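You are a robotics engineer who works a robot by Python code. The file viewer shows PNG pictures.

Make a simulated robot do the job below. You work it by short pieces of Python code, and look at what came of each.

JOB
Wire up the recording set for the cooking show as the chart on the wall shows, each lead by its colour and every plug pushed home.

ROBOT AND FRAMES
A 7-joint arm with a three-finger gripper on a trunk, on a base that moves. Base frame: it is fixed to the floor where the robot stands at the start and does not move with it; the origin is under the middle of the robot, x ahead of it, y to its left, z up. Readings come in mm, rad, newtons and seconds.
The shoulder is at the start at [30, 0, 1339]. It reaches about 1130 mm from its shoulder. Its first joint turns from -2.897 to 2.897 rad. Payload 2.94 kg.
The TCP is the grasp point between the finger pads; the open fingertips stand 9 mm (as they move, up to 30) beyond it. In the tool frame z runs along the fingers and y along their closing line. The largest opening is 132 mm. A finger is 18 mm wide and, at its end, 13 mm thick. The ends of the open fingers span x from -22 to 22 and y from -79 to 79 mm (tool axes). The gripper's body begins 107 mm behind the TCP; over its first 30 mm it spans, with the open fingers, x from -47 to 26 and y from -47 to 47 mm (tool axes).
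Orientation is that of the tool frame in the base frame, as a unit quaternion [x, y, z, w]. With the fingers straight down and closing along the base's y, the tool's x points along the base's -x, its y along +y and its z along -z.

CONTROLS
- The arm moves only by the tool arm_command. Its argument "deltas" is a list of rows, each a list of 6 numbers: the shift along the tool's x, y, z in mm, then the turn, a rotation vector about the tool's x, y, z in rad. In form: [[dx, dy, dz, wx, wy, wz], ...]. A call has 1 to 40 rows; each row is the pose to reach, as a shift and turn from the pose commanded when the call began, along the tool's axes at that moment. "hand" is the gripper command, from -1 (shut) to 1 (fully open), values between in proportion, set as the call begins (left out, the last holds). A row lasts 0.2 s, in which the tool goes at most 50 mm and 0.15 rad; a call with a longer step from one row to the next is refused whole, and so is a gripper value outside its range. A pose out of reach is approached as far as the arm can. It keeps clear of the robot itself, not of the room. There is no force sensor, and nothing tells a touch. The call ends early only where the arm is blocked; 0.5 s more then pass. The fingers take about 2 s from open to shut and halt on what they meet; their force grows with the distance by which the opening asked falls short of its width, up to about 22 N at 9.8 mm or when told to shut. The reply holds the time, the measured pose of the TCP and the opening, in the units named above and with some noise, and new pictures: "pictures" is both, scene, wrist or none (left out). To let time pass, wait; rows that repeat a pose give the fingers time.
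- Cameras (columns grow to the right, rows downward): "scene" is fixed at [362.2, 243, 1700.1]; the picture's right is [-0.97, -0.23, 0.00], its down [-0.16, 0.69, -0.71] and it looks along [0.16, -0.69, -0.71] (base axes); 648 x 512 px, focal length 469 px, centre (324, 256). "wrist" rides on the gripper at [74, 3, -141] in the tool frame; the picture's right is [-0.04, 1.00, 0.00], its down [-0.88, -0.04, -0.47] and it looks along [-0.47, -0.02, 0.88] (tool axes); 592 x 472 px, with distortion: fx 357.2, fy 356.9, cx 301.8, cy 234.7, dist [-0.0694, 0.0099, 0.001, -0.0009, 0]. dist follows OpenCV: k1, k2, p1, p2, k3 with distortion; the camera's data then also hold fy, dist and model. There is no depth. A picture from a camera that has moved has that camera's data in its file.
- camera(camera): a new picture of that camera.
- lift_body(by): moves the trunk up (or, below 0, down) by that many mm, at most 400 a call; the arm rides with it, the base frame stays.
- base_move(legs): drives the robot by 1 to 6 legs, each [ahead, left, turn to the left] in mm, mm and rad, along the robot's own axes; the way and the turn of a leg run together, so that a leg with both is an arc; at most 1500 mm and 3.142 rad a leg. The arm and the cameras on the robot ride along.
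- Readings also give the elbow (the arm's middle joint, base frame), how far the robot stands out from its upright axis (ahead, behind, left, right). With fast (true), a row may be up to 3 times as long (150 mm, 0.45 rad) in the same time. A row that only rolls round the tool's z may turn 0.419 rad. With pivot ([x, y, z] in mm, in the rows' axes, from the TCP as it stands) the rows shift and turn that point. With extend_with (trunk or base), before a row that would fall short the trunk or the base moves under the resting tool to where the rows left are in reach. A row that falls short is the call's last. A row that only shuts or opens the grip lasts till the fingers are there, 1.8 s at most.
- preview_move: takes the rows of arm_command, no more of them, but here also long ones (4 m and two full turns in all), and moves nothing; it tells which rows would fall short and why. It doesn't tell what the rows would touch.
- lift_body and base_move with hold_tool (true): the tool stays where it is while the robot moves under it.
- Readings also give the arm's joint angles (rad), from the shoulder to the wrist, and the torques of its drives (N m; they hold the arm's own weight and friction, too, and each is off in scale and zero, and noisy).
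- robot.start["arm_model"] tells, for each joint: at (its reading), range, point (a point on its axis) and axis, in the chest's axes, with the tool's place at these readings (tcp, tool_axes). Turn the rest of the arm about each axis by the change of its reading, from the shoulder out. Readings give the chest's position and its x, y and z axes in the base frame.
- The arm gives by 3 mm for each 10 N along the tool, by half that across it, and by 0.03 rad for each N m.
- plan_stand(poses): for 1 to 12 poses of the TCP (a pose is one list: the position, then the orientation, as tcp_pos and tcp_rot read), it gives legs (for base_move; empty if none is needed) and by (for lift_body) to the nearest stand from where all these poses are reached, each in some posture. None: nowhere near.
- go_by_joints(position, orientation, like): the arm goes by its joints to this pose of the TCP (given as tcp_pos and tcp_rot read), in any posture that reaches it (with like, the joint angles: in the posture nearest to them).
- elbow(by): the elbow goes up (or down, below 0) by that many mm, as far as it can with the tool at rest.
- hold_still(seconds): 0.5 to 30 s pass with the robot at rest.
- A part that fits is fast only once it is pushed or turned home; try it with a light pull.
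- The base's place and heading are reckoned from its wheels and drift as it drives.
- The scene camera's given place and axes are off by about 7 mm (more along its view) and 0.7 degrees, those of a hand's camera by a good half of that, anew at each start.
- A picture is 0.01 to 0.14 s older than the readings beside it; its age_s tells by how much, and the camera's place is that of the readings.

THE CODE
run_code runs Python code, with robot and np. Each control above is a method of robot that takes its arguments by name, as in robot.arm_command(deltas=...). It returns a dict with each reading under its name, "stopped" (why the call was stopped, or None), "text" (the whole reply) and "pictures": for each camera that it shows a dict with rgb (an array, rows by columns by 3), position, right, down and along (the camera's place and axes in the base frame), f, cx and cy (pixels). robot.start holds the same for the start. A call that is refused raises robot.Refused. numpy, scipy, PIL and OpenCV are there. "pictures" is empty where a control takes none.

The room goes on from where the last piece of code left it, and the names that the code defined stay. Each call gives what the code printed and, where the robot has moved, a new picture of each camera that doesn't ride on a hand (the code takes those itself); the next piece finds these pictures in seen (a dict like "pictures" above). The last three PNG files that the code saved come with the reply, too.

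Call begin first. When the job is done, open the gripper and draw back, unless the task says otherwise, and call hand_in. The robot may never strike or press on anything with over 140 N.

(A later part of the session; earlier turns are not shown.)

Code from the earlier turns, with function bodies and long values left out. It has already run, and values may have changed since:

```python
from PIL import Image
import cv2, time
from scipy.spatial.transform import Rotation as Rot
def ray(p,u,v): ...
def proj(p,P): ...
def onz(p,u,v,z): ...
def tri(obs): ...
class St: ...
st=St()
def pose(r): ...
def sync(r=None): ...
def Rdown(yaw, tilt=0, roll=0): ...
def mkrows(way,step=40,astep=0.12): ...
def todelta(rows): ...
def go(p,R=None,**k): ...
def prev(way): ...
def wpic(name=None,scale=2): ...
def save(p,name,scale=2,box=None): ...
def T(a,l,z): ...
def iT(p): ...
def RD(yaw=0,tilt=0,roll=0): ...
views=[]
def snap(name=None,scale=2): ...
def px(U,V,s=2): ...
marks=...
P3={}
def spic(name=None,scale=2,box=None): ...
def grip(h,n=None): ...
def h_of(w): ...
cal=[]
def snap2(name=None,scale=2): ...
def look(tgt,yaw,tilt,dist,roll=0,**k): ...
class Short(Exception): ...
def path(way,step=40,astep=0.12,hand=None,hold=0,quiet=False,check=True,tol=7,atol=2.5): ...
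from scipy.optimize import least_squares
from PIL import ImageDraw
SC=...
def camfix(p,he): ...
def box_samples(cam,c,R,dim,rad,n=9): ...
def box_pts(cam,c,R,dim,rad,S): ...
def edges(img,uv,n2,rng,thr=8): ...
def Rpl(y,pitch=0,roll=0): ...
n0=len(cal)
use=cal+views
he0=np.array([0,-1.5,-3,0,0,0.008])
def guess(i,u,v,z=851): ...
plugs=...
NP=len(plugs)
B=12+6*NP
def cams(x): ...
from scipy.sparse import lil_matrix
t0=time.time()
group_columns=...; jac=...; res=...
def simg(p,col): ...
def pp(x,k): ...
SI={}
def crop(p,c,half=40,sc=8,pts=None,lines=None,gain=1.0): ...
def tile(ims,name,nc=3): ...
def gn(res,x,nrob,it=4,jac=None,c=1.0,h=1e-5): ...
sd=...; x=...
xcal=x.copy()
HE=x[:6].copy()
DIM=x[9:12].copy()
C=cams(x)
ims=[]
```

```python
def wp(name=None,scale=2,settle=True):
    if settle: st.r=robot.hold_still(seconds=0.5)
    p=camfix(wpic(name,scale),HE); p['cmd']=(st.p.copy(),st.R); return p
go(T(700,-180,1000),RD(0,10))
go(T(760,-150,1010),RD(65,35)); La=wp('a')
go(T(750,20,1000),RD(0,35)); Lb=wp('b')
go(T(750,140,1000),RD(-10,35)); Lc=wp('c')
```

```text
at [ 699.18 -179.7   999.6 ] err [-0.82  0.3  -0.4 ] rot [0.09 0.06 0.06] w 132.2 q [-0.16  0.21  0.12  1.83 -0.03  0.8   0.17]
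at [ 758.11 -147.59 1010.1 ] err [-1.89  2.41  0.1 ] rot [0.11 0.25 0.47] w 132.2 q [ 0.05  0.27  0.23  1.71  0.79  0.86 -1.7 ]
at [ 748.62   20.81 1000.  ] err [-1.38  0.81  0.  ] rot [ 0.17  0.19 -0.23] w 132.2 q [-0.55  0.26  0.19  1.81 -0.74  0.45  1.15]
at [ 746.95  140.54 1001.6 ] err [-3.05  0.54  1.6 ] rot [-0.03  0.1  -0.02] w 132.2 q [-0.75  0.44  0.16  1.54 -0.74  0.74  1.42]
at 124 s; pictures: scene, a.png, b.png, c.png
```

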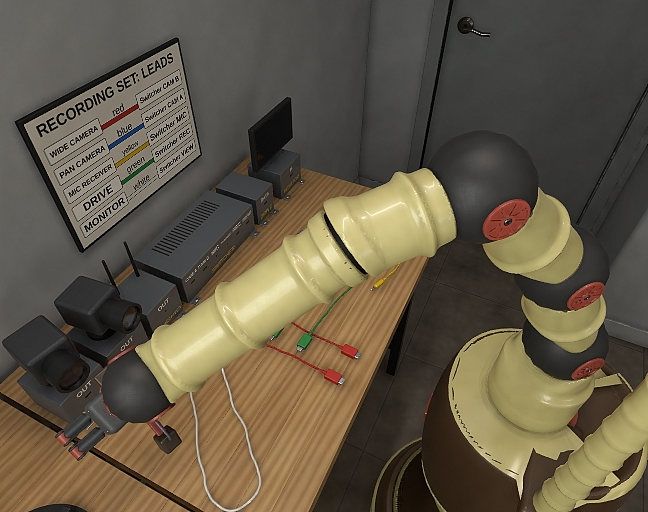

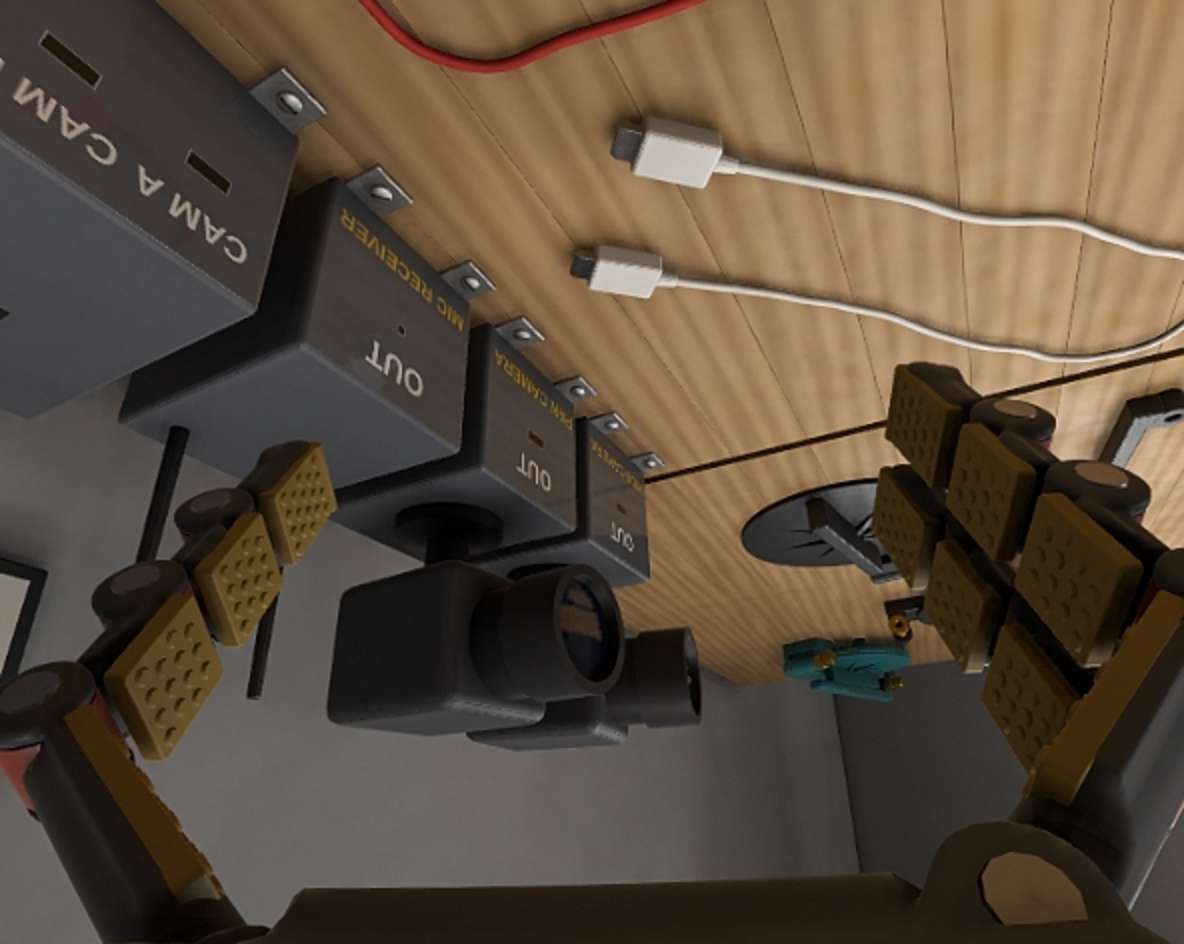

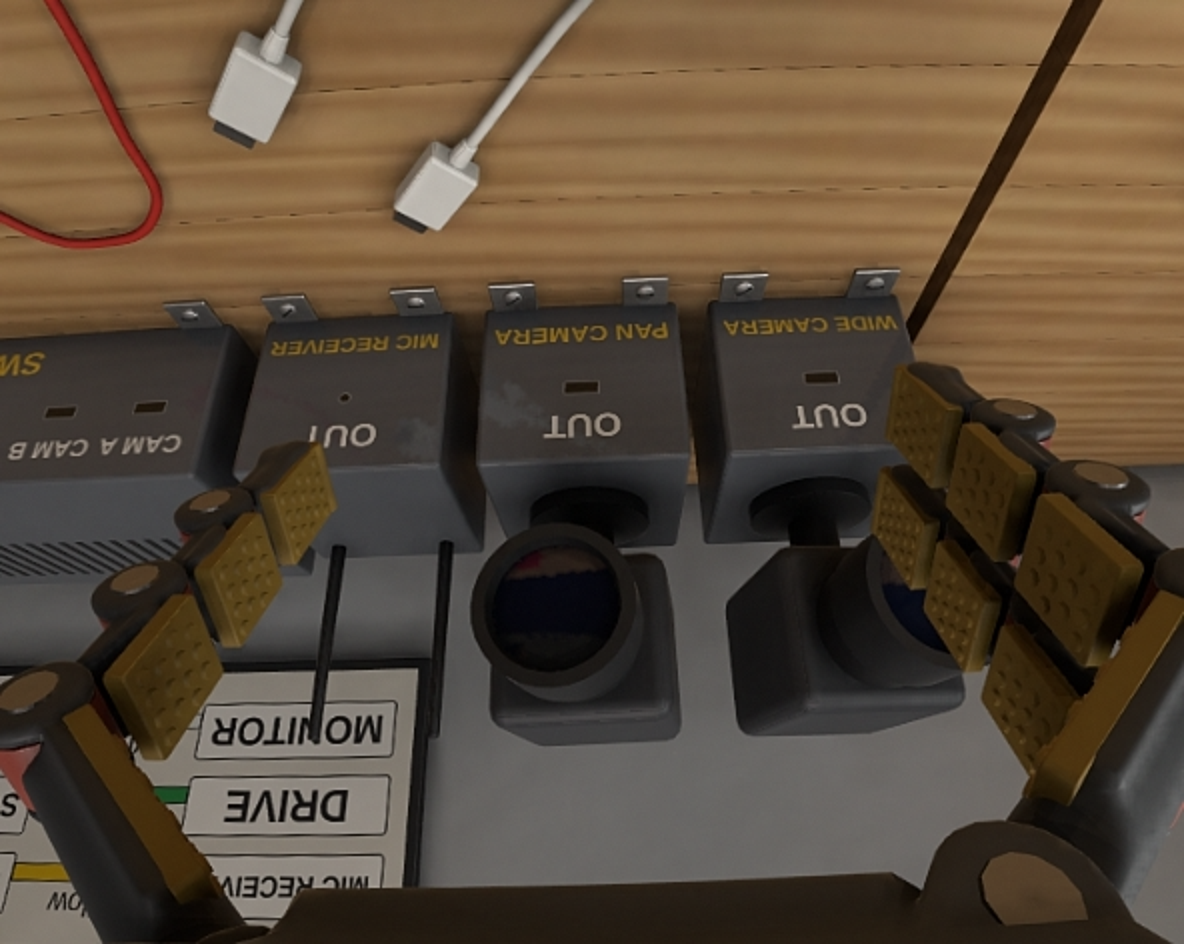

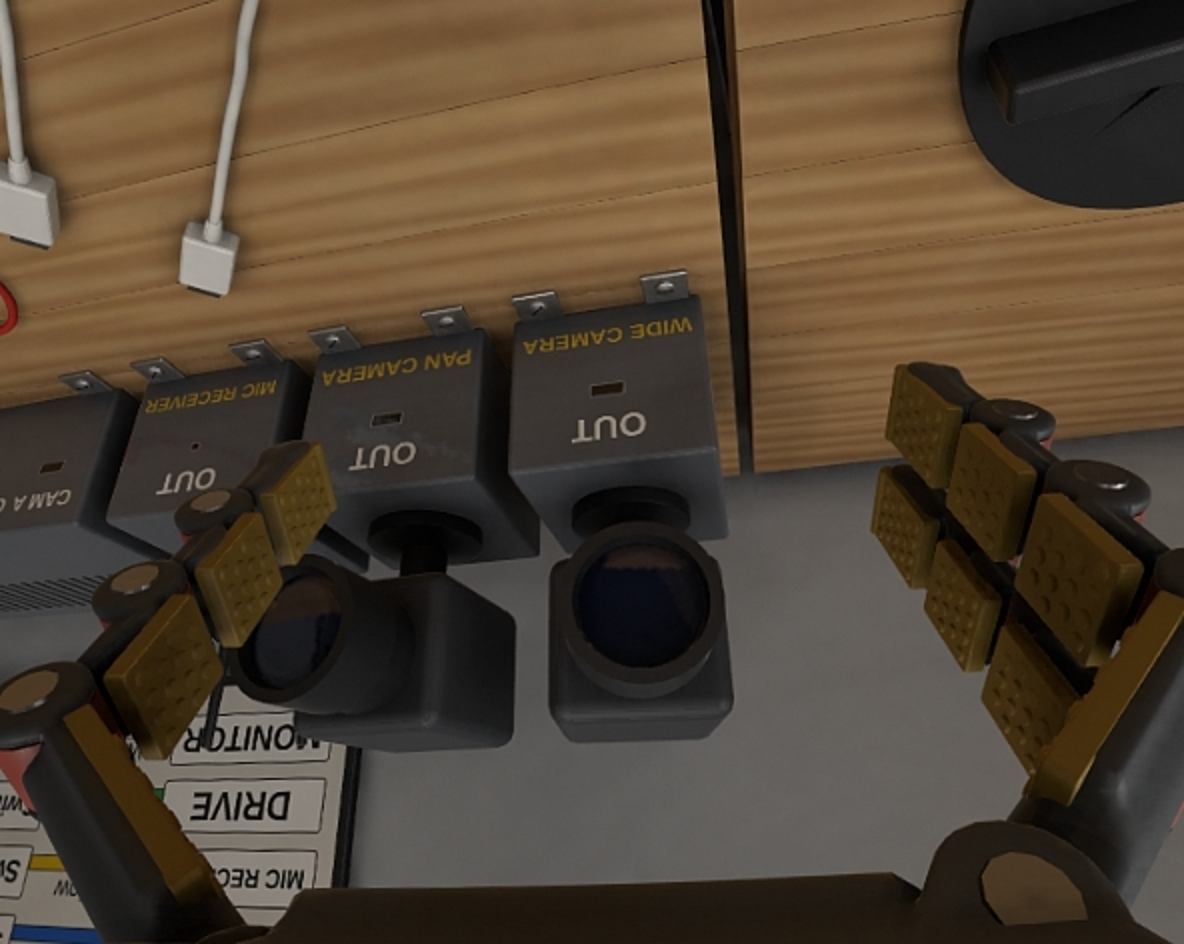

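```python
VW=[camfix(v,HE) for v in views]
def fitrim(pts,x0):
    def res(x):
        n=Rpl(x[4],x[5]).apply([1,0,0]);c=T(*x[:3]);o=[]
        th=np.linspace(0,2*np.pi,720);circ=c+Rpl(x[4],x[5]).apply(np.c_[0*th,np.cos(th),np.sin(th)]*x[3])
        for cam,L in pts:
            uv=proj(cam,circ)
            for U,V_ in L:
                d=np.linalg.norm(uv-px(U,V_),axis=1);k=d.argmin()%719;e=uv[k+1]-uv[k];e/=np.linalg.norm(e);q=np.array(px(U,V_))-uv[k];o.append(e[0]*q[1]-e[1]*q[0])
        return np.array(o)
    s_=least_squares(res,x0);print(s_.x,np.abs(s_.fun).max());return s_.x
lp=fitrim([(La,[(578,565),(624,640),(598,693),(552,615)]),(Lb,[(472,607),(553,523),(636,598),(555,688)]),(Lc,[(275,703),(354,620),(305,555)]),(VW[4],[(358,642),(440,562),(506,610),(418,696)])],[862,-7,996,24,15,0])
lw=fitrim([(La,[(688,630),(701,700),(683,665)]),(Lc,[(562,600),(642,521),(723,603),(645,683)]),(VW[4],[(706,605),(772,552),(851,635),(792,686)])],[860,135,998,24,-15,0])
marks['wide']+=[(9,821,378),(10,607,389),(11,621,509)];marks['pan']+=[(9,581,387),(10,386,420),(11,536,439)]
marks['mic']+=[(9,345,398),(10,195,446),(11,401,329),(5,800,535)]
marks['camA']+=[(9,150,407),(11,209,171),(1,821,604),(5,618,541)];marks['camB']+=[(9,60,412),(11,71,59),(1,708,608),(5,528,544)]
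marks['MIC']+=[(1,595,611),(5,441,546)];marks['REC']+=[(1,372,618)];marks['drive']+=[(1,64,623)]
VW+= [Lb,Lc,La]
for k in ['wide','pan','mic','camA','camB','MIC','phones','REC','drive']:
    X,e=tri([(VW[i],*px(U,V_)) for i,U,V_ in marks[k]]);P3[k]=X;print(k,iT(X),e)
def onplane(p,u,v,P0,n):
    o,d=ray(p,u,v);return o+d*((P0-o)@n)/(d@n)
for k in ['VIEW','mon']:
    for i,U,V_ in marks[k]: print(k,iT(onz(VW[i],*px(U,V_),888.5)))
```

```text
[ 841.31    0.5  1000.67   28.94    5.65    0.28] 1.8903897470698896
[844.73 136.81 999.31  30.57 -23.07  -4.99] 2.6483226798413892
wide [878.12 120.34 889.48] [0.86 0.81 0.64 0.58 1.49]
pan [876.56   9.73 889.83] [0.6  0.71 1.43 0.49 0.35 1.22]
mic [ 876.59 -100.7   889.28] [0.34 0.35 1.04 1.06 0.93]
camA [ 874.8  -195.36  889.93] [0.37 0.65 0.86 0.3  0.75 0.63 0.84]
camB [ 874.19 -241.47  890.07] [0.38 0.78 0.49 0.88 0.63 1.28]
MIC [ 871.22 -286.9   891.77] [0.34 0.37 0.65]
phones [ 873.59 -332.61  889.88] [0.35 0.41 0.35 0.18]
REC [ 873.05 -378.5   889.98] [0.38 0.56 0.32]
drive [ 873.42 -515.23  888.77] [0.48 0.21 0.56 0.18 0.36]
VIEW [ 873.98 -424.53  888.5 ]
mon [ 871.73 -661.26  888.5 ]
mon [ 873.07 -660.59  888.5 ]
at 124 s; pictures: none, as the robot has not moved
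```

```python
go(T(700,0,1020),RD(0,15))
go(T(770,-310,930),RD(0,0),hand=h_of(32),hold=6)
def Rcam(p): return Rot.from_matrix(np.array([p['right'],p['down'],p['along']]).T)
D=[]
for i in range(12):
    r=robot.hold_still(seconds=0.7); p=wpic(); tp,tR=pose(r)
    D.append(np.r_[iT(tp),iT(p['position']),np.degrees((tR*st.R.inv()).as_rotvec()),np.degrees((st.R.inv()*Rcam(p)).as_rotvec())])
D=np.array(D);print(D);print(D.mean(0));print(D.std(0))
```

```text
at [ 698.36    0.12 1020.3 ] err [-1.64  0.12  0.3 ] rot [0.2  0.3  0.14] w 132.2 q [-0.48  0.27  0.12  1.72 -0.16  0.8   0.57]
at [ 769.63 -310.51  928.4 ] err [-0.37 -0.51 -1.6 ] rot [ 0.11 -0.01  0.22] w 31.5 q [ 0.07  0.49  0.15  1.54  0.    0.95 -0.09]
[[ 769.51 -310.44  928.3   695.83 -306.22 1069.4     0.11   -0.01    0.22  -22.1   -22.72   90.17]
 [ 769.51 -310.44  928.3   695.83 -306.22 1069.4     0.11   -0.01    0.22  -22.1   -22.72   90.17]
 [ 769.51 -310.44  928.3   695.83 -306.22 1069.4     0.11   -0.01    0.22  -22.1   -22.72   90.17]
 [ 769.51 -310.44  928.3   695.83 -306.22 1069.4     0.11   -0.01    0.22  -22.1   -22.72   90.17]
 [ 769.51 -310.44  928.3   695.81 -306.12 1069.4     0.11   -0.01    0.22  -22.1   -22.72   90.17]
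 [ 769.51 -310.44  928.3   695.81 -306.12 1069.4     0.11   -0.01    0.22  -22.1   -22.72   90.17]
 [ 769.51 -310.44  928.3   695.81 -306.12 1069.4     0.11   -0.01    0.22  -22.1   -22.72   90.17]
 [ 769.51 -310.44  928.3   695.81 -306.12 1069.4     0.11   -0.01    0.22  -22.1   -22.72   90.17]
 [ 769.51 -310.44  928.3   695.81 -306.12 1069.4     0.11   -0.01    0.22  -22.1   -22.72   90.17]
 [ 769.51 -310.44  928.3   695.81 -306.12 1069.4     0.11   -0.01    0.22  -22.1   -22.72   90.17]
 [ 769.51 -310.44  928.3   695.83 -306.22 1069.4     0.11   -0.01    0.22  -22.1   -22.72   90.17]
 [ 769.51 -310.44  928.3   695.81 -306.12 1069.4     0.11   -0.01    0.22  -22.1   -22.72   90.17]]
[ 769.51 -310.44  928.3   695.82 -306.16 1069.4     0.11   -0.01    0.22  -22.1   -22.72   90.17]
[0.   0.   0.   0.01 0.05 0.   0.   0.   0.   0.   0.   0.  ]
at 138 s; pictures: scene
```

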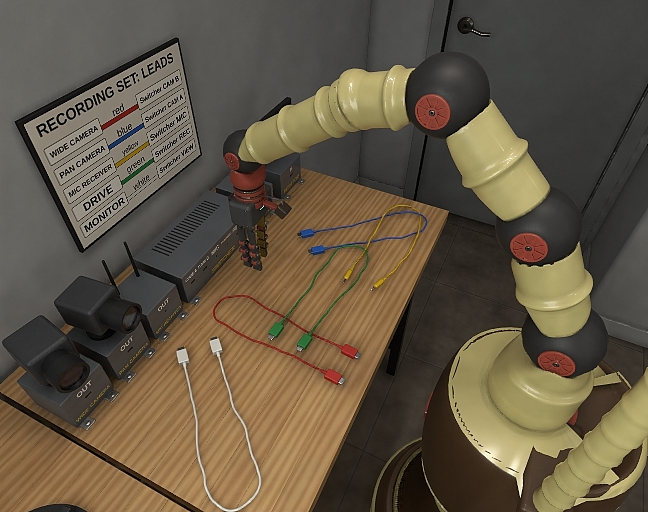

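```python
MP=np.array([73.7,3.4,-140.6]); MR=Rot.from_rotvec(np.radians([-21.87,-22.89,90.38]))
def wp(name=None,scale=2,settle=True):
    if settle: st.r=robot.hold_still(seconds=0.5)
    raw=wpic(name,scale); p=camfix(raw,HE); p['cmd']=(st.p.copy(),st.R)
    R=Rcam(raw)*MR.inv(); p['tR']=R; p['tp']=np.array(raw['position'])-R.apply(MP); p['w']=st.r['width']; p['tq']=np.array(st.r['joint torques'])
    return p
def rep(p): print('tool',iT(p['tp']),'d',iT(p['tp']-p['cmd'][0]),'rot',np.degrees(iT((p['tR']*p['cmd'][1].inv()).as_rotvec())),'w',p['w'],'tq',p['tq'])
go(T(770,-310,880),RD(0,0),step=15,quiet=True); rep(wp())
for z in (876,874,872,871,870,869,868):
    go(T(770,-310,z),quiet=True); p=wp(); rep(p)
    if p['tp'][2]-z>1.0: break
save(p,'a')
go(T(770,-310,900),quiet=True)
```

```text
tool [ 767.89 -308.83  880.42] d [-2.11  1.17  0.42] rot [0.11 0.14 0.15] w 31.5 tq [  0.9  -17.29 -21.54 -15.36   0.48   0.19  -0.64]
tool [ 767.32 -308.46  874.98] d [-2.68  1.54 -1.02] rot [0.12 0.17 0.12] w 31.5 tq [  1.28 -16.31 -20.96 -16.16   0.41   0.18  -0.51]
tool [ 768.24 -308.6   873.92] d [-1.76  1.4  -0.08] rot [0.21 0.13 0.23] w 31.5 tq [  0.83 -17.53 -20.88 -15.11   0.52   0.12  -0.59]
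tool [ 768.51 -309.41  871.56] d [-1.49  0.59 -0.44] rot [0.21 0.18 0.18] w 31.5 tq [  1.22 -15.92 -21.17 -14.73   0.41   0.18  -0.52]
tool [ 768.66 -306.91  870.74] d [-1.34  3.09 -0.26] rot [0.15 0.04 0.21] w 31.5 tq [  0.76 -17.73 -20.92 -15.34   0.48   0.2   -0.56]
tool [ 768.32 -308.42  870.11] d [-1.68  1.58  0.11] rot [0.11 0.22 0.21] w 31.5 tq [  0.73 -17.14 -21.03 -14.29   0.41   0.06  -0.46]
tool [ 768.3  -308.5   870.05] d [-1.7   1.5   1.05] rot [0.08 0.19 0.2 ] w 31.5 tq [  0.98 -15.02 -19.54 -13.68   0.46  -0.32  -0.55]
at 146 s; pictures: scene, a.png
```

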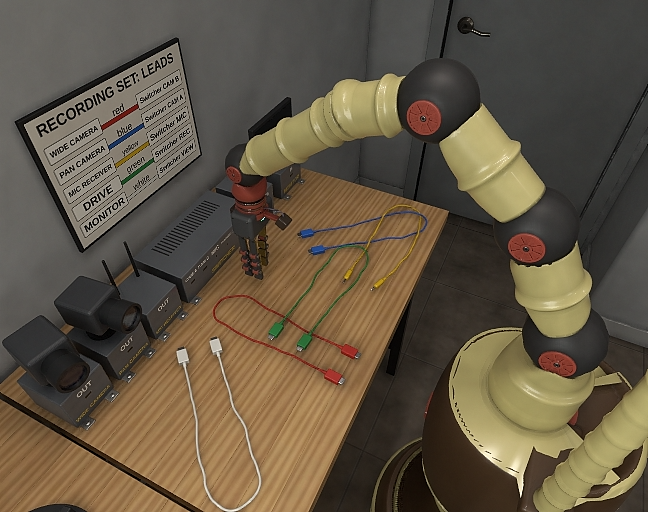

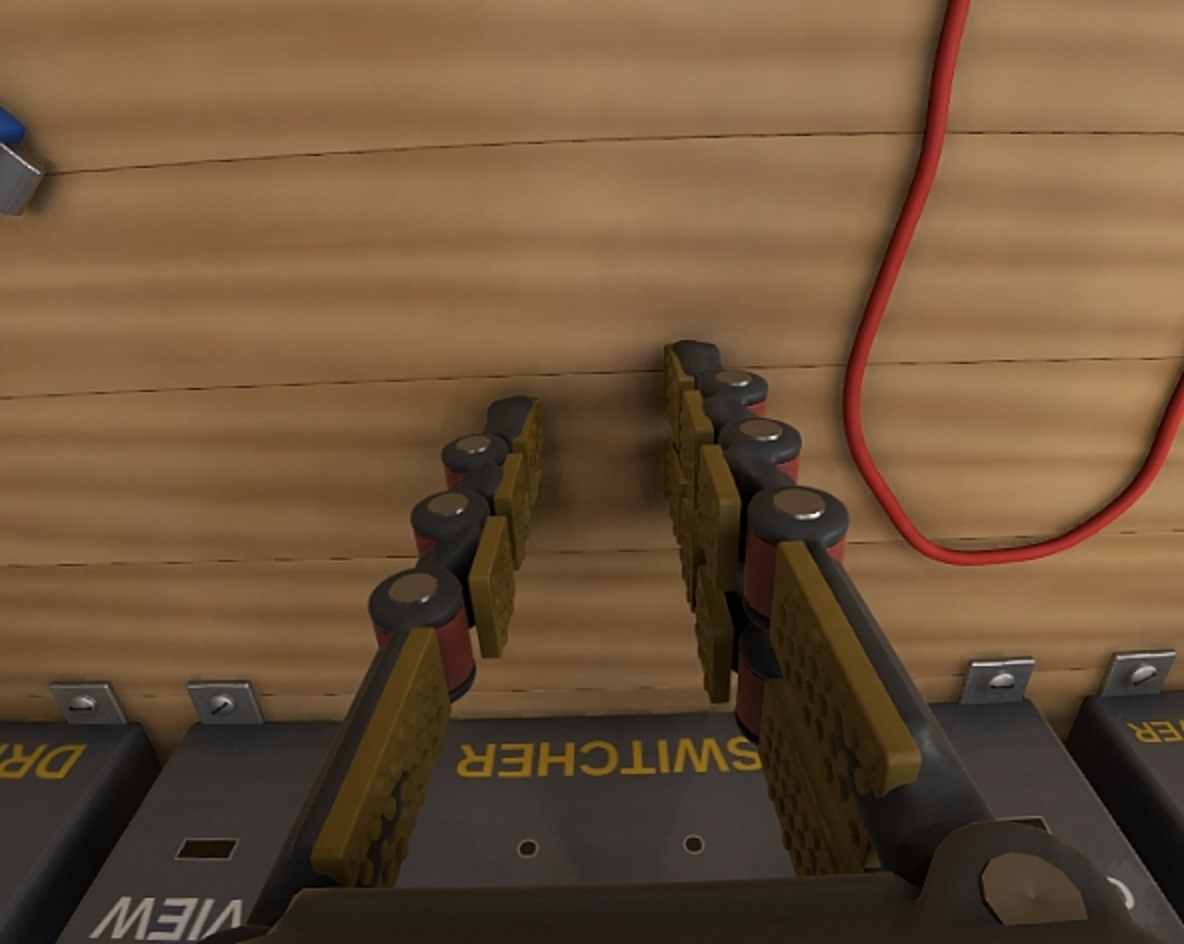

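```python
st.p=st.p+T(-1.8,1.4,-0.1); st.R=Rot.from_rotvec(T(*np.radians([0.14,0.15,0.19])))*st.R
print((proj(p,[p['tp']+p['tR'].apply(q) for q in [(22,15.75,29.7),(9,-15.75,29.7),(-22,15.75,29.7),(-9,-15.75,29.7)]])+.5)*2)
ZT=840.3; TIP=29.7; ZP=846.0
def fitbox(pics,col,x0,prior,rngs=(5,3,1.5,1.2),show=None,thr=20,mk=None,dim=None):
    # x: a,l,z,yaw,pitch,roll in the table frame; prior: sigmas round x0
    dim=DIM if dim is None else dim
    x0=np.array(x0,float);x=x0.copy();S_=[simg(p,col) for p in pics]
    mk=mk or (lambda x,p:(T(*x[:3]),Rpl(*x[3:6])))
    for rng in rngs:
        obs=[]
        for p,im in zip(pics,S_):
            a=(*mk(x,p),dim,1.5);S=box_samples(p,*a);uv,n2=box_pts(p,*a,S);m,ok=edges(im,uv,n2,rng,thr)
            if ok.sum()>3: obs.append((p,S[ok],m[ok]))
        def res(x):
            o=[]
            for p,S,m in obs:
                uv,n2=box_pts(p,*mk(x,p),dim,1.5,S);o.append(np.sum((uv-m)*n2,1)/0.4)
            return np.concatenate(o+[(x-x0)/prior])
        n=sum(len(o[1]) for o in obs)
        x,rr,sd=gn(res,x,n,it=4,c=1.0+rng/2,h=1e-4)
    print(col,'fit',x,'n',n,'med',round(np.median(np.abs(rr[:n]))*.4,2),'sd',sd)
    if show:
        ims=[]
        for p in pics[:3]:
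            a=(*mk(x,p),dim,1.5);uv,_=box_pts(p,*a,box_samples(p,*a));ims.append(crop(p,proj(p,a[0]),60,6,uv))
        tile(ims,show)
    return x
def grasp_pose(x,th=5,d=24,clear=0.7,half=15.6):
    Rp=Rpl(x[3]);R=RD(x[3],th);t=np.radians(th)
    z0=TIP-((x[2]-ZT)-clear-22*abs(np.sin(t)))/np.cos(t)
    pt=T(*x[:3])+Rp.apply([half-d,0,0])
    return pt-R.apply([0,0,z0]),R
xw=[748.7,-93,846,-42.5,0,0]
gp,gR=grasp_pose(xw)
go(T(740,-150,940),RD(-20,5),hand=h_of(34))
go(gp+[0,0,25],gR,hold=1); p=wp('a'); rep(p)
xw=fitbox([p],'white',xw,[5,5,.2,5,1,1],show='b')
```

```text
[[662.62 342.1 ]
 [541.38 395.65]
 [663.87 494.22]
 [547.12 457.37]]
at [ 740.29 -149.5   938.9 ] err [ 0.29  0.5  -1.1 ] rot [-0.01  0.22 -0.18] w 34.0 q [-0.2   0.38  0.2   1.63 -0.06  0.85  0.59]
at [739.28 -85.73 898.2 ] err [-1.52  0.03  0.7 ] rot [-0.04  0.1   0.01] w 34.0 q [-0.32  0.46  0.23  1.58 -0.1   0.84  1.12]
tool [741.19 -84.51 898.15] d [0.4  1.25 0.64] rot [0.06 0.14 0.09] w 34.0 tq [  1.24 -16.65 -21.8  -15.63   0.38  -0.13  -0.57]
white fit [749.   -93.42 846.25 -42.42  -0.46  -0.25] n 38 med 0.41 sd [0.12 0.11 0.19 0.34 0.9  0.79]
at 150 s; pictures: scene, a.png, b.png
```

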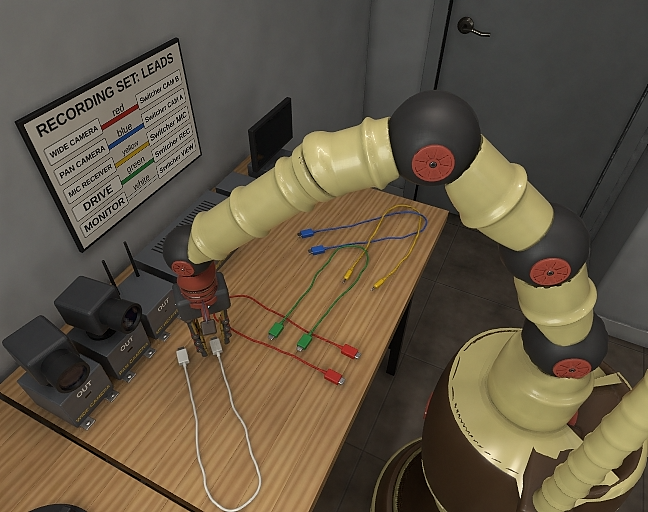

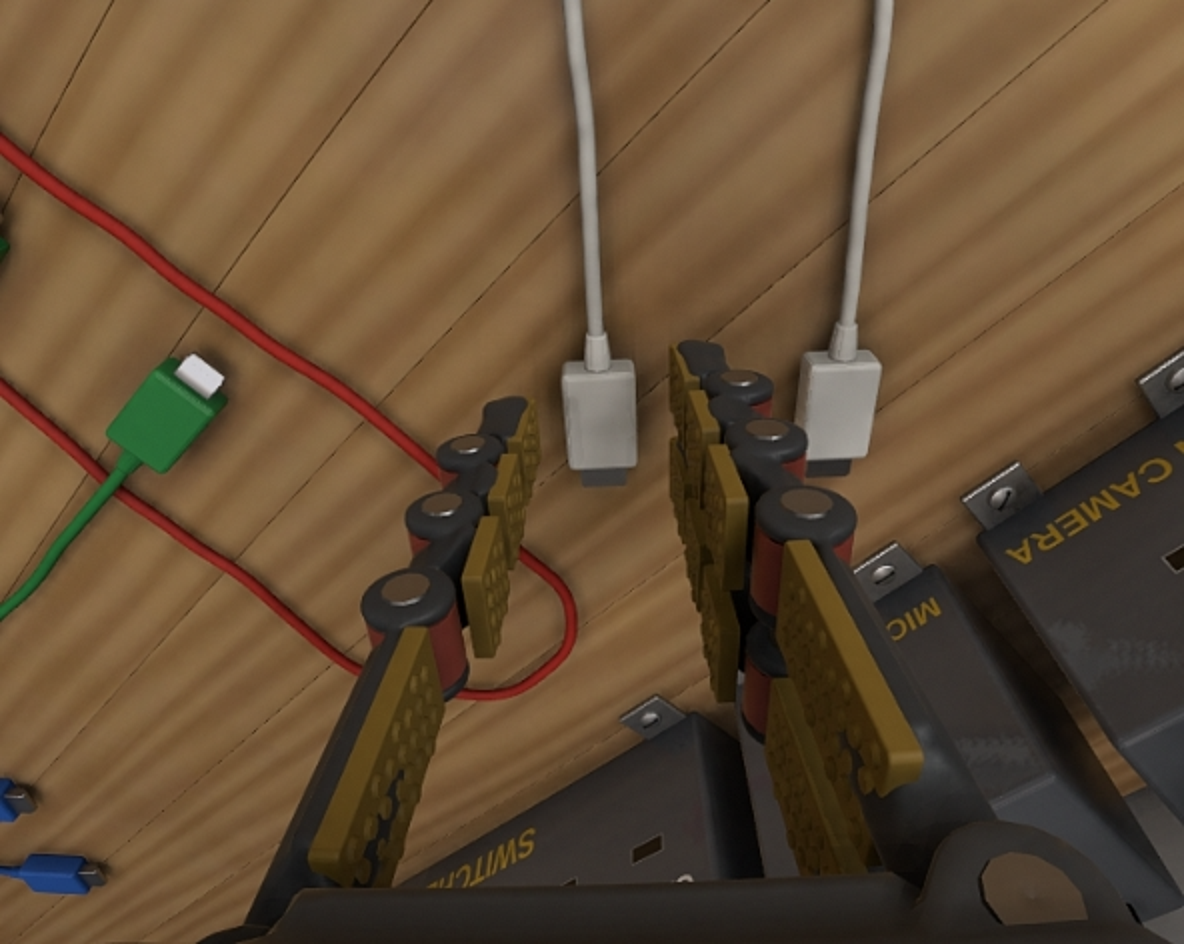

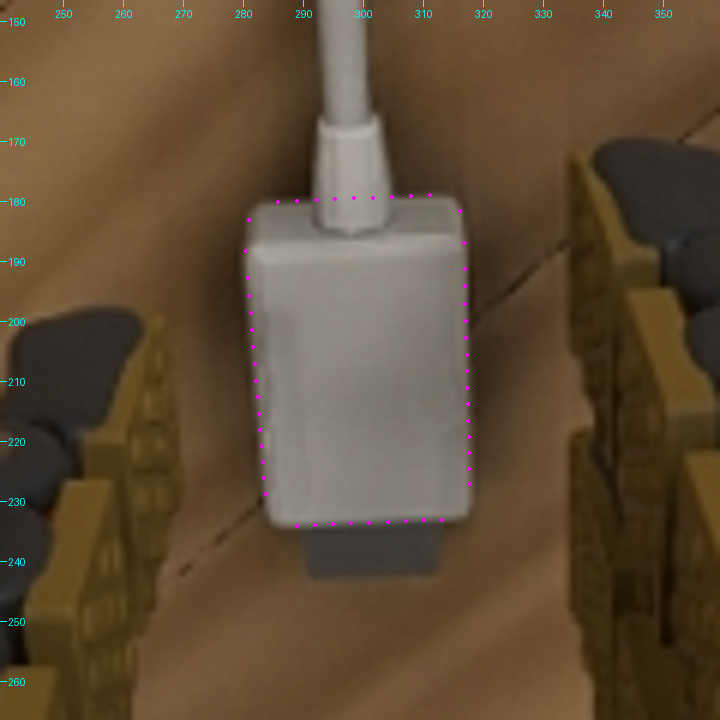

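```python
gp,gR=grasp_pose(xw)
go(gp,gR,step=10,quiet=True); p0=wp(); rep(p0)
x0=fitbox([p0],'white',xw,[2,2,.2,3,1,1])
grip(-1); p1=wp(); rep(p1)
x1=fitbox([p1],'white',xw,[2,2,.5,3,2,2])
go(gp+[0,0,30],step=10,quiet=True); p2=wp('a'); rep(p2)
x2=fitbox([p2],'white',x1+[0,0,30,0,0,0],[2,2,2,3,3,3])
tile([crop(q,(302,215),60,5) for q in (p0,p1,p2)],'b')
```

```text
tool [740.16 -84.2  873.39] d [-0.95  2.01  0.88] rot [ 0.04  0.12 -0.13] w 34.0 tq [  1.41 -16.99 -21.26 -14.98   0.41  -0.02  -0.45]
white fit [747.93 -92.96 846.61 -42.83  -1.16  -0.52] n 42 med 0.45 sd [0.11 0.11 0.19 0.31 0.85 0.76]
width 21.1 None
tool [743.05 -85.3  872.41] d [ 1.95  0.9  -0.09] rot [-0.05  0.18 -0.08] w 21.1 tq [  0.69 -16.97 -20.88 -14.91   0.37   0.02  -0.43]
white fit [750.34 -92.24 847.24 -43.11  -1.47  -0.26] n 42 med 0.13 sd [0.17 0.17 0.36 0.28 1.18 0.92]
tool [741.73 -84.69 903.03] d [0.63 1.51 0.52] rot [ 0.03  0.19 -0.07] w 0.2 tq [  1.15 -15.74 -21.14 -15.67   0.32  -0.02  -0.57]
numpy/_core/fromnumeric.py:3860: RuntimeWarning: Mean of empty slice.
  return _methods._mean(a, axis=axis, dtype=dtype,
numpy/_core/_methods.py:144: RuntimeWarning: invalid value encountered in scalar divide
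  ret = ret.dtype.type(ret / rcount)
white fit [750.34 -92.24 877.24 -43.11  -1.47  -0.26] n 0 med nan sd [2. 2. 2. 3. 3. 3.]
at 155 s; pictures: scene, a.png, b.png
```

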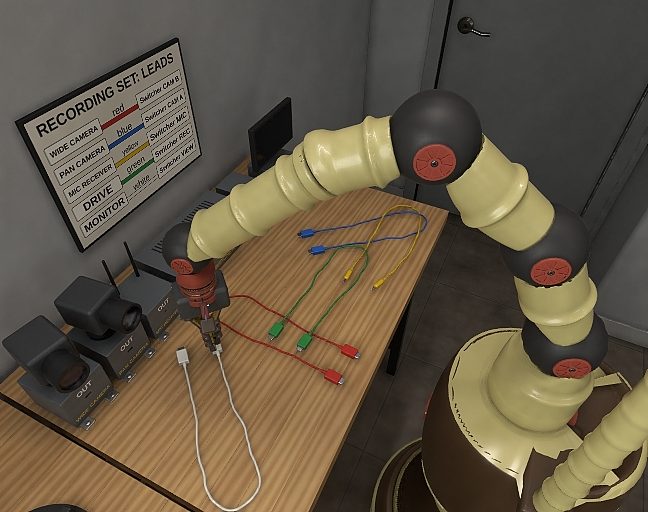

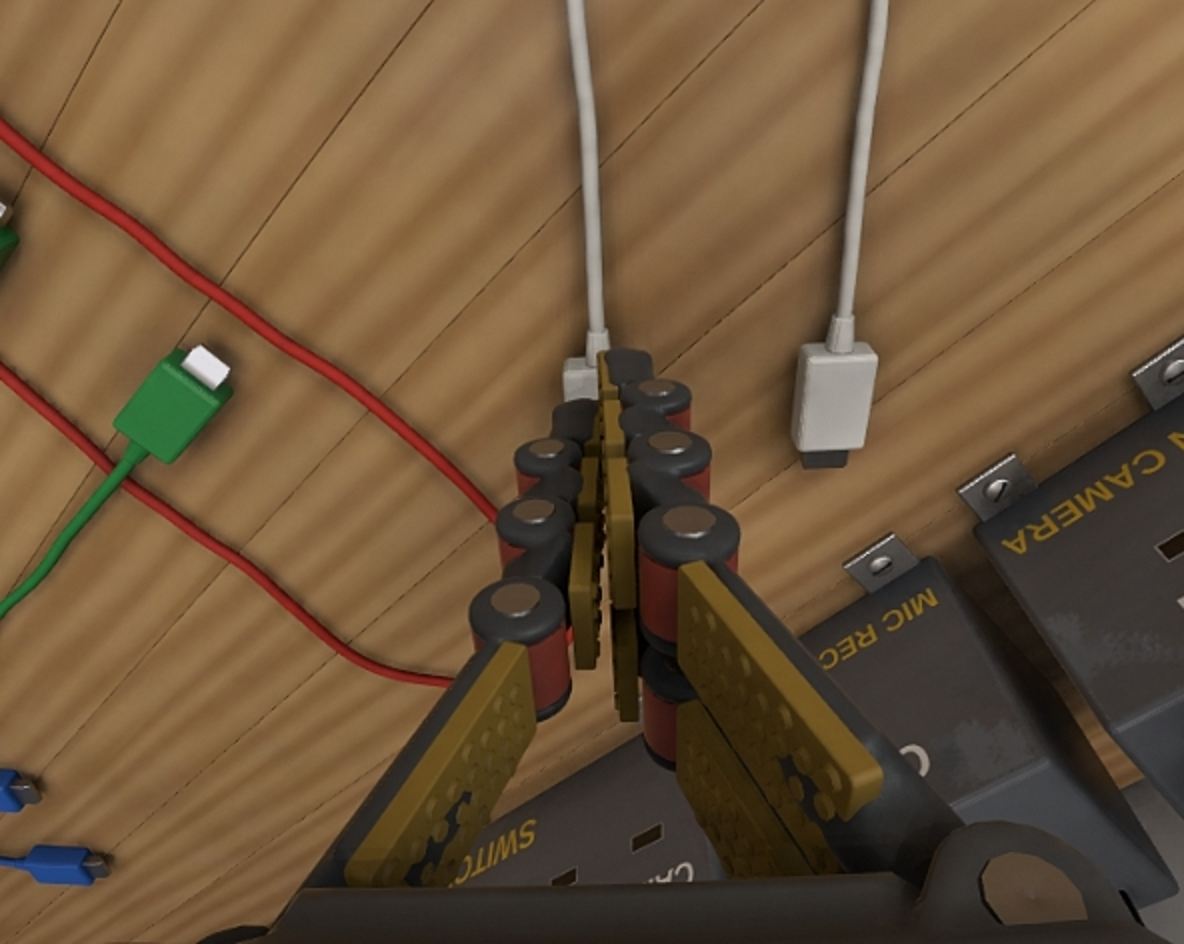

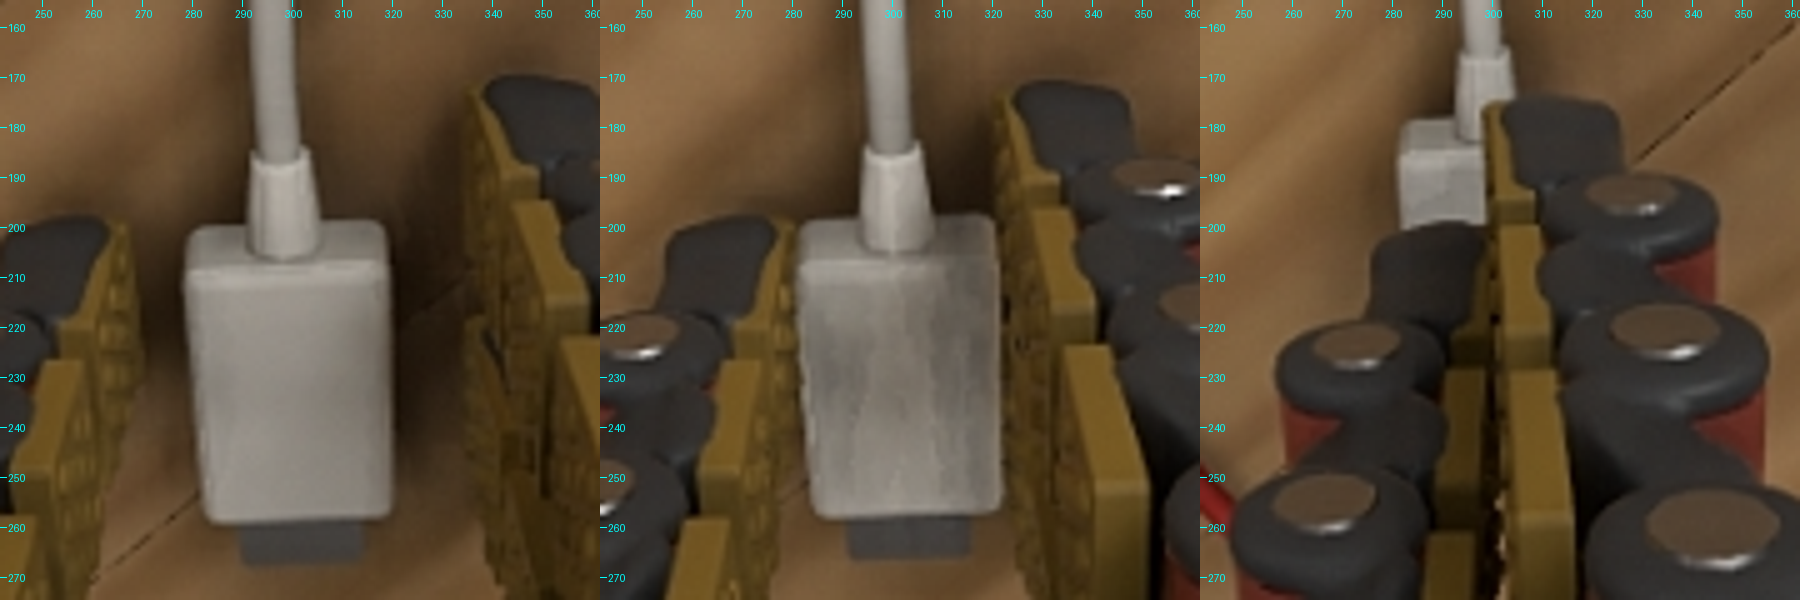

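```python
grip(h_of(34)); p=wp()
xw=fitbox([p],'white',xw,[5,5,.2,5,1,1])
gp,gR=grasp_pose(xw,th=0,d=22,clear=0.0)
go(gp+[0,0,10],gR,quiet=True);go(gp,gR,step=10,quiet=True); p0=wp(); rep(p0)
grip(-1)
for i in range(3): r=robot.hold_still(seconds=0.7); print(r['width'])
p1=wp(); rep(p1); ims=[crop(p1,(302,215),60,5)]
for dz in (2,4,7,12,20):
    go(gp+[0,0,dz],step=3,quiet=True); p2=wp(); rep(p2); ims.append(crop(p2,(302,215),60,5))
    if p2['w']<10: break
tile(ims,'b')
```

```text
width 33.9 None
white fit [751.16 -95.1  846.49 -42.86  -0.83  -0.4 ] n 38 med 0.44 sd [0.12 0.11 0.19 0.35 0.91 0.8 ]
tool [746.23 -89.34 869.74] d [-0.24  1.41 -0.26] rot [ 0.03  0.03 -0.08] w 33.9 tq [  0.21 -18.01 -21.34 -15.01   0.43   0.    -0.44]
width 21.0 None
21.0
21.0
21.0
tool [745.96 -89.72 869.71] d [-0.5   1.02 -0.29] rot [ 0.01  0.09 -0.08] w 21.0 tq [  1.61 -16.61 -20.21 -13.79   0.48   0.15  -0.53]
tool [746.52 -88.52 872.65] d [0.05 2.23 0.65] rot [-0.05  0.11 -0.09] w 21.0 tq [  0.93 -17.64 -21.49 -15.2    0.49   0.04  -0.55]
tool [746.46 -89.36 873.91] d [-0.01  1.39 -0.09] rot [-0.1  -0.02 -0.11] w 21.0 tq [  0.81 -17.46 -21.34 -14.76   0.52  -0.01  -0.6 ]
tool [748.18 -89.84 876.78] d [ 1.71  0.91 -0.22] rot [-0.09  0.   -0.09] w 21.0 tq [  0.96 -17.76 -22.13 -14.97   0.4   -0.09  -0.56]
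tool [747.31 -88.77 881.74] d [ 0.85  1.98 -0.26] rot [-0.12 -0.03 -0.06] w 21.0 tq [  0.75 -17.71 -21.06 -14.24   0.31  -0.03  -0.44]
tool [747.23 -88.69 889.89] d [ 0.76  2.06 -0.11] rot [-0.08  0.09 -0.15] w 21.0 tq [  1.26 -17.55 -21.89 -14.58   0.4   -0.01  -0.54]
at 168 s; pictures: scene, b.png
```

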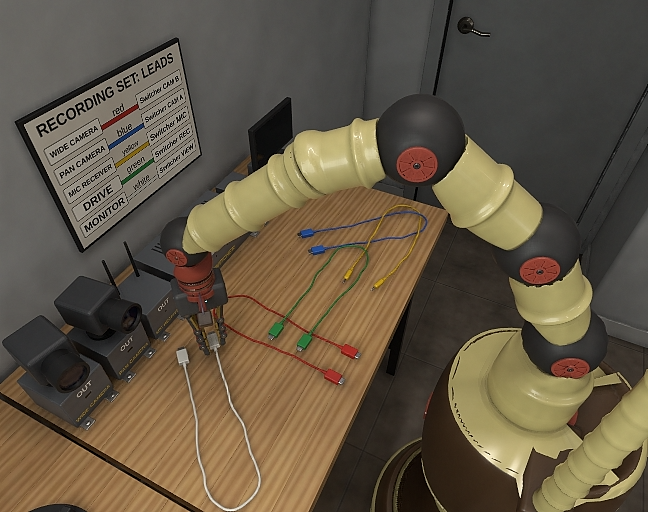

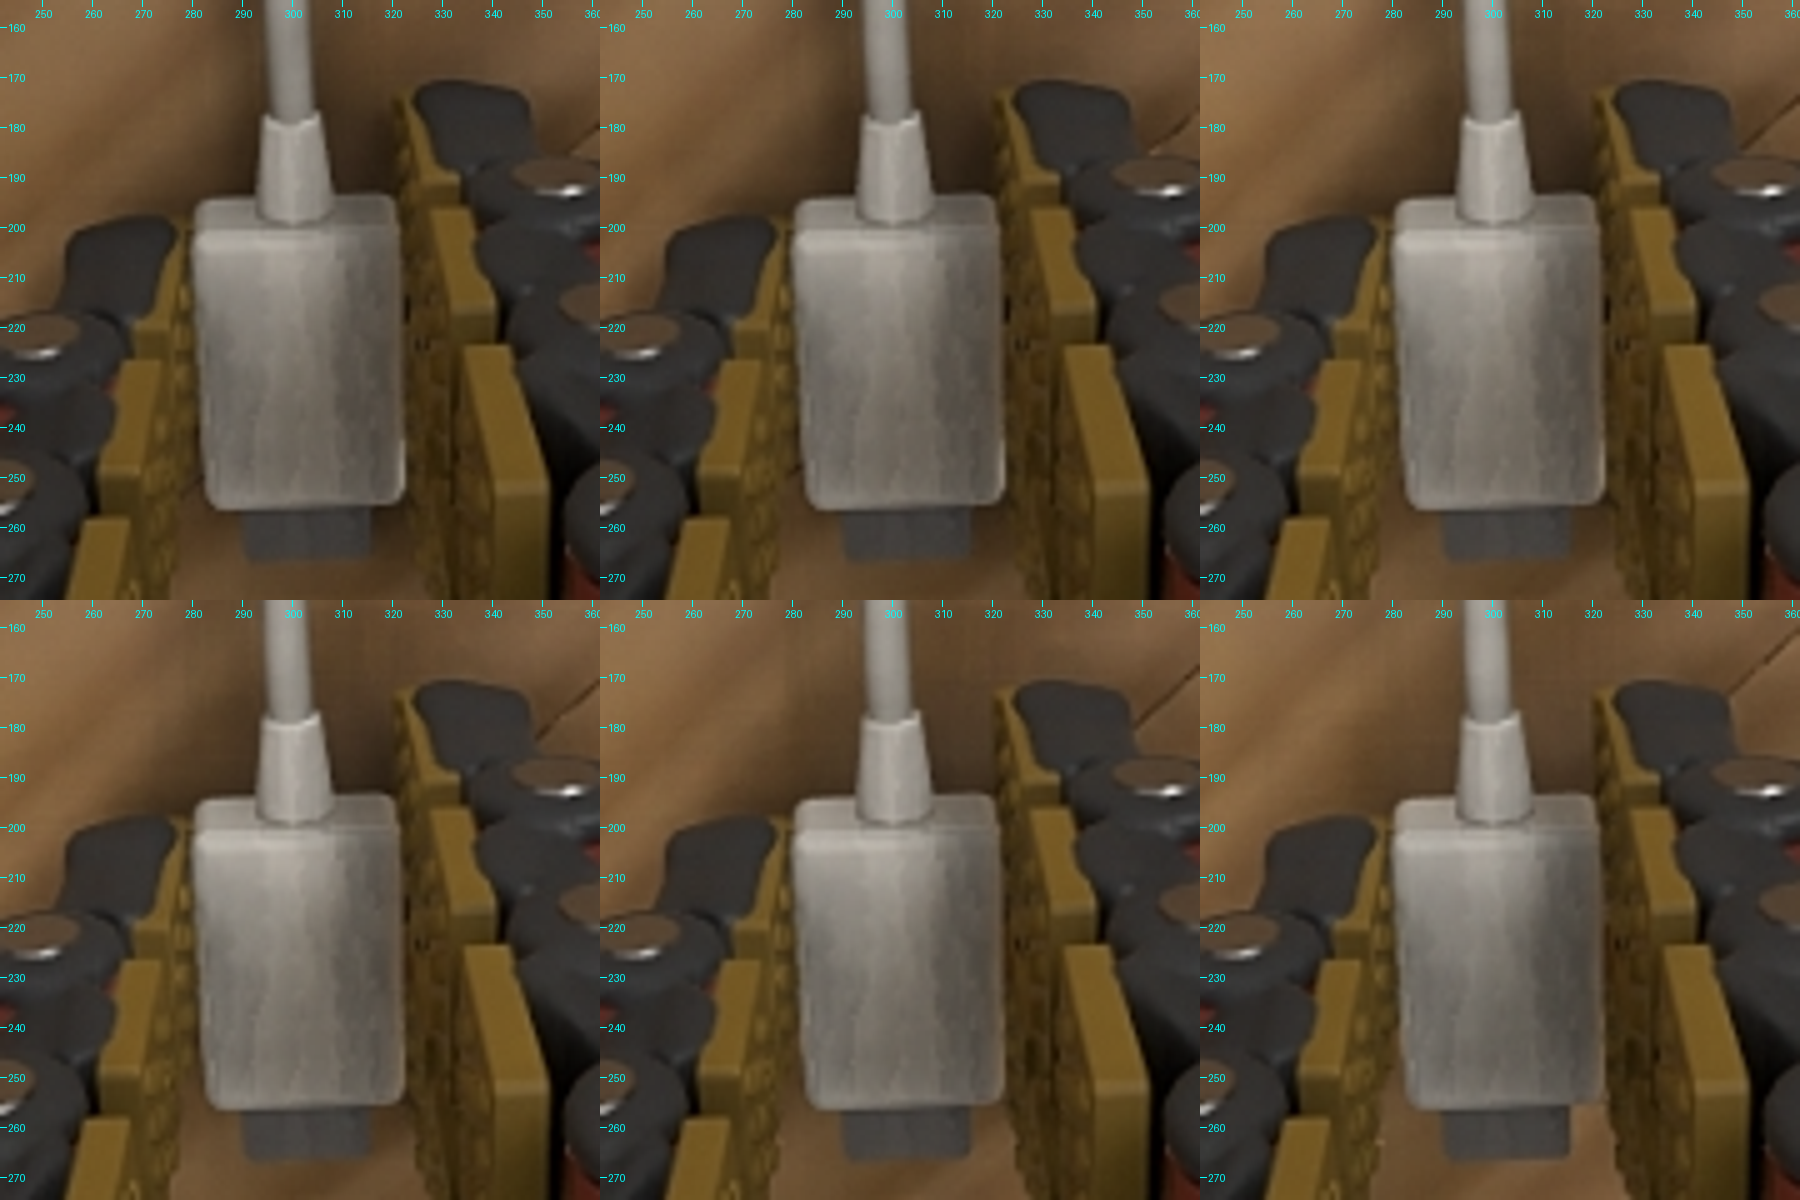

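```python
def inhand(p,col,x0=None,prior=(3,3,3,4,4,4),show=None):
    # plug pose in a level hand frame H (x ahead, y left, z up; origin TCP), from one picture
    RH=Rot.from_quat([0,1,0,0])
    mk=lambda x,q:(q['tp']+(q['tR']*RH).apply(x[:3]),q['tR']*RH*Rot.from_euler('ZYX',x[3:6],degrees=True))
    return fitbox([p],col,x0,np.array(prior,float),mk=mk,show=show)
xh=inhand(p2,'white',[6.4,0,-24,0,0,0],(3,3,.5,4,2,2))
def carry(a,l,z,yaw,xh=None):
    R=RD(yaw,0); return T(a,l,z),R
path([(T(700,-95,905),RD(-60)),(T(600,-85,905),RD(-95)),(T(490,-55,900),RD(-125))],step=25,astep=0.1)
p=wp('a'); rep(p)
```

```text
white fit [  4.36  -0.09 -22.63  -0.69  -0.51  -0.38] n 41 med 0.29 sd [0.18 0.07 0.38 0.29 1.55 1.  ]
at [491.02 -54.97 899.1 ] err [ 1.02  0.03 -0.9 ] rot [ 0.    0.   -0.06] w 21.0 q [-0.52  0.01  0.37  2.1   0.    0.65  2.7 ]
tool [490.27 -52.4  900.61] d [0.27 2.6  0.61] rot [-0.12 -0.01  0.01] w 21.0 tq [  1.13  -7.94 -16.95 -13.09   0.54   0.19  -0.52]
at 172 s; pictures: scene, a.png
```

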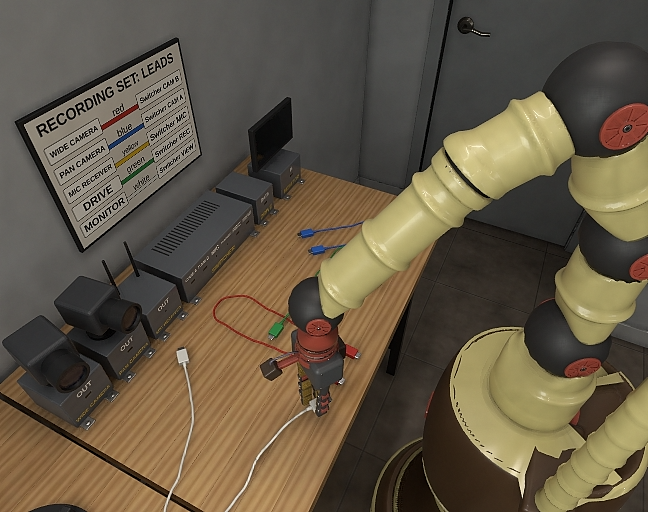

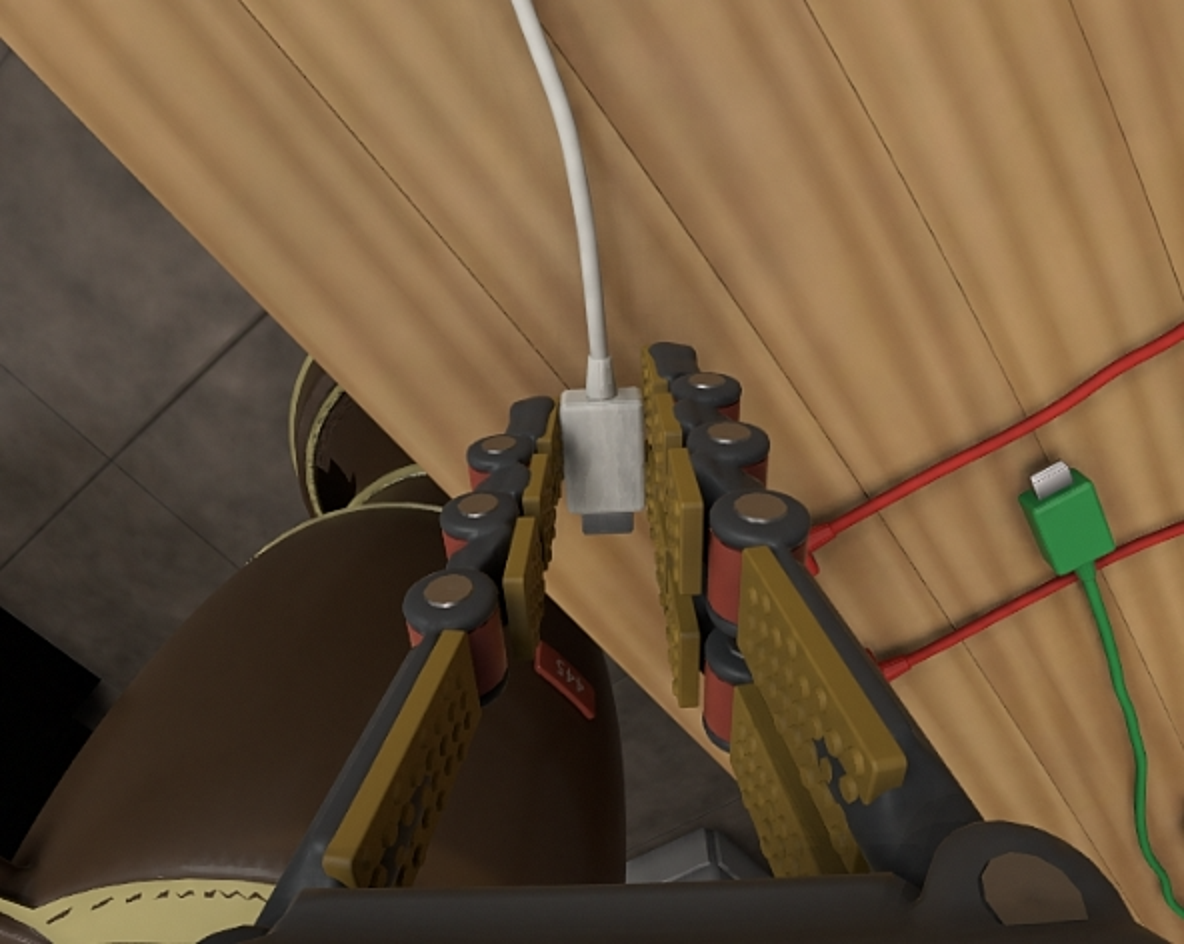

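```python
go(T(495,-70,885),RD(-110),step=15,quiet=True)
go(T(495,-70,870),step=8,quiet=True)
grip(h_of(36))
go(T(495,-70,940),step=20,quiet=True)
go(T(640,30,1130),RD(0,-15),hand=1.0)
p=wp('a')
```

```text
width 36.2 None
at [ 640.27   30.87 1130.  ] err [0.27 0.87 0.  ] rot [ 0.02 -0.08 -0.13] w 131.2 q [-0.47  0.41  0.07  1.31  0.12  1.58  0.45]
at 181 s; pictures: scene, a.png
```

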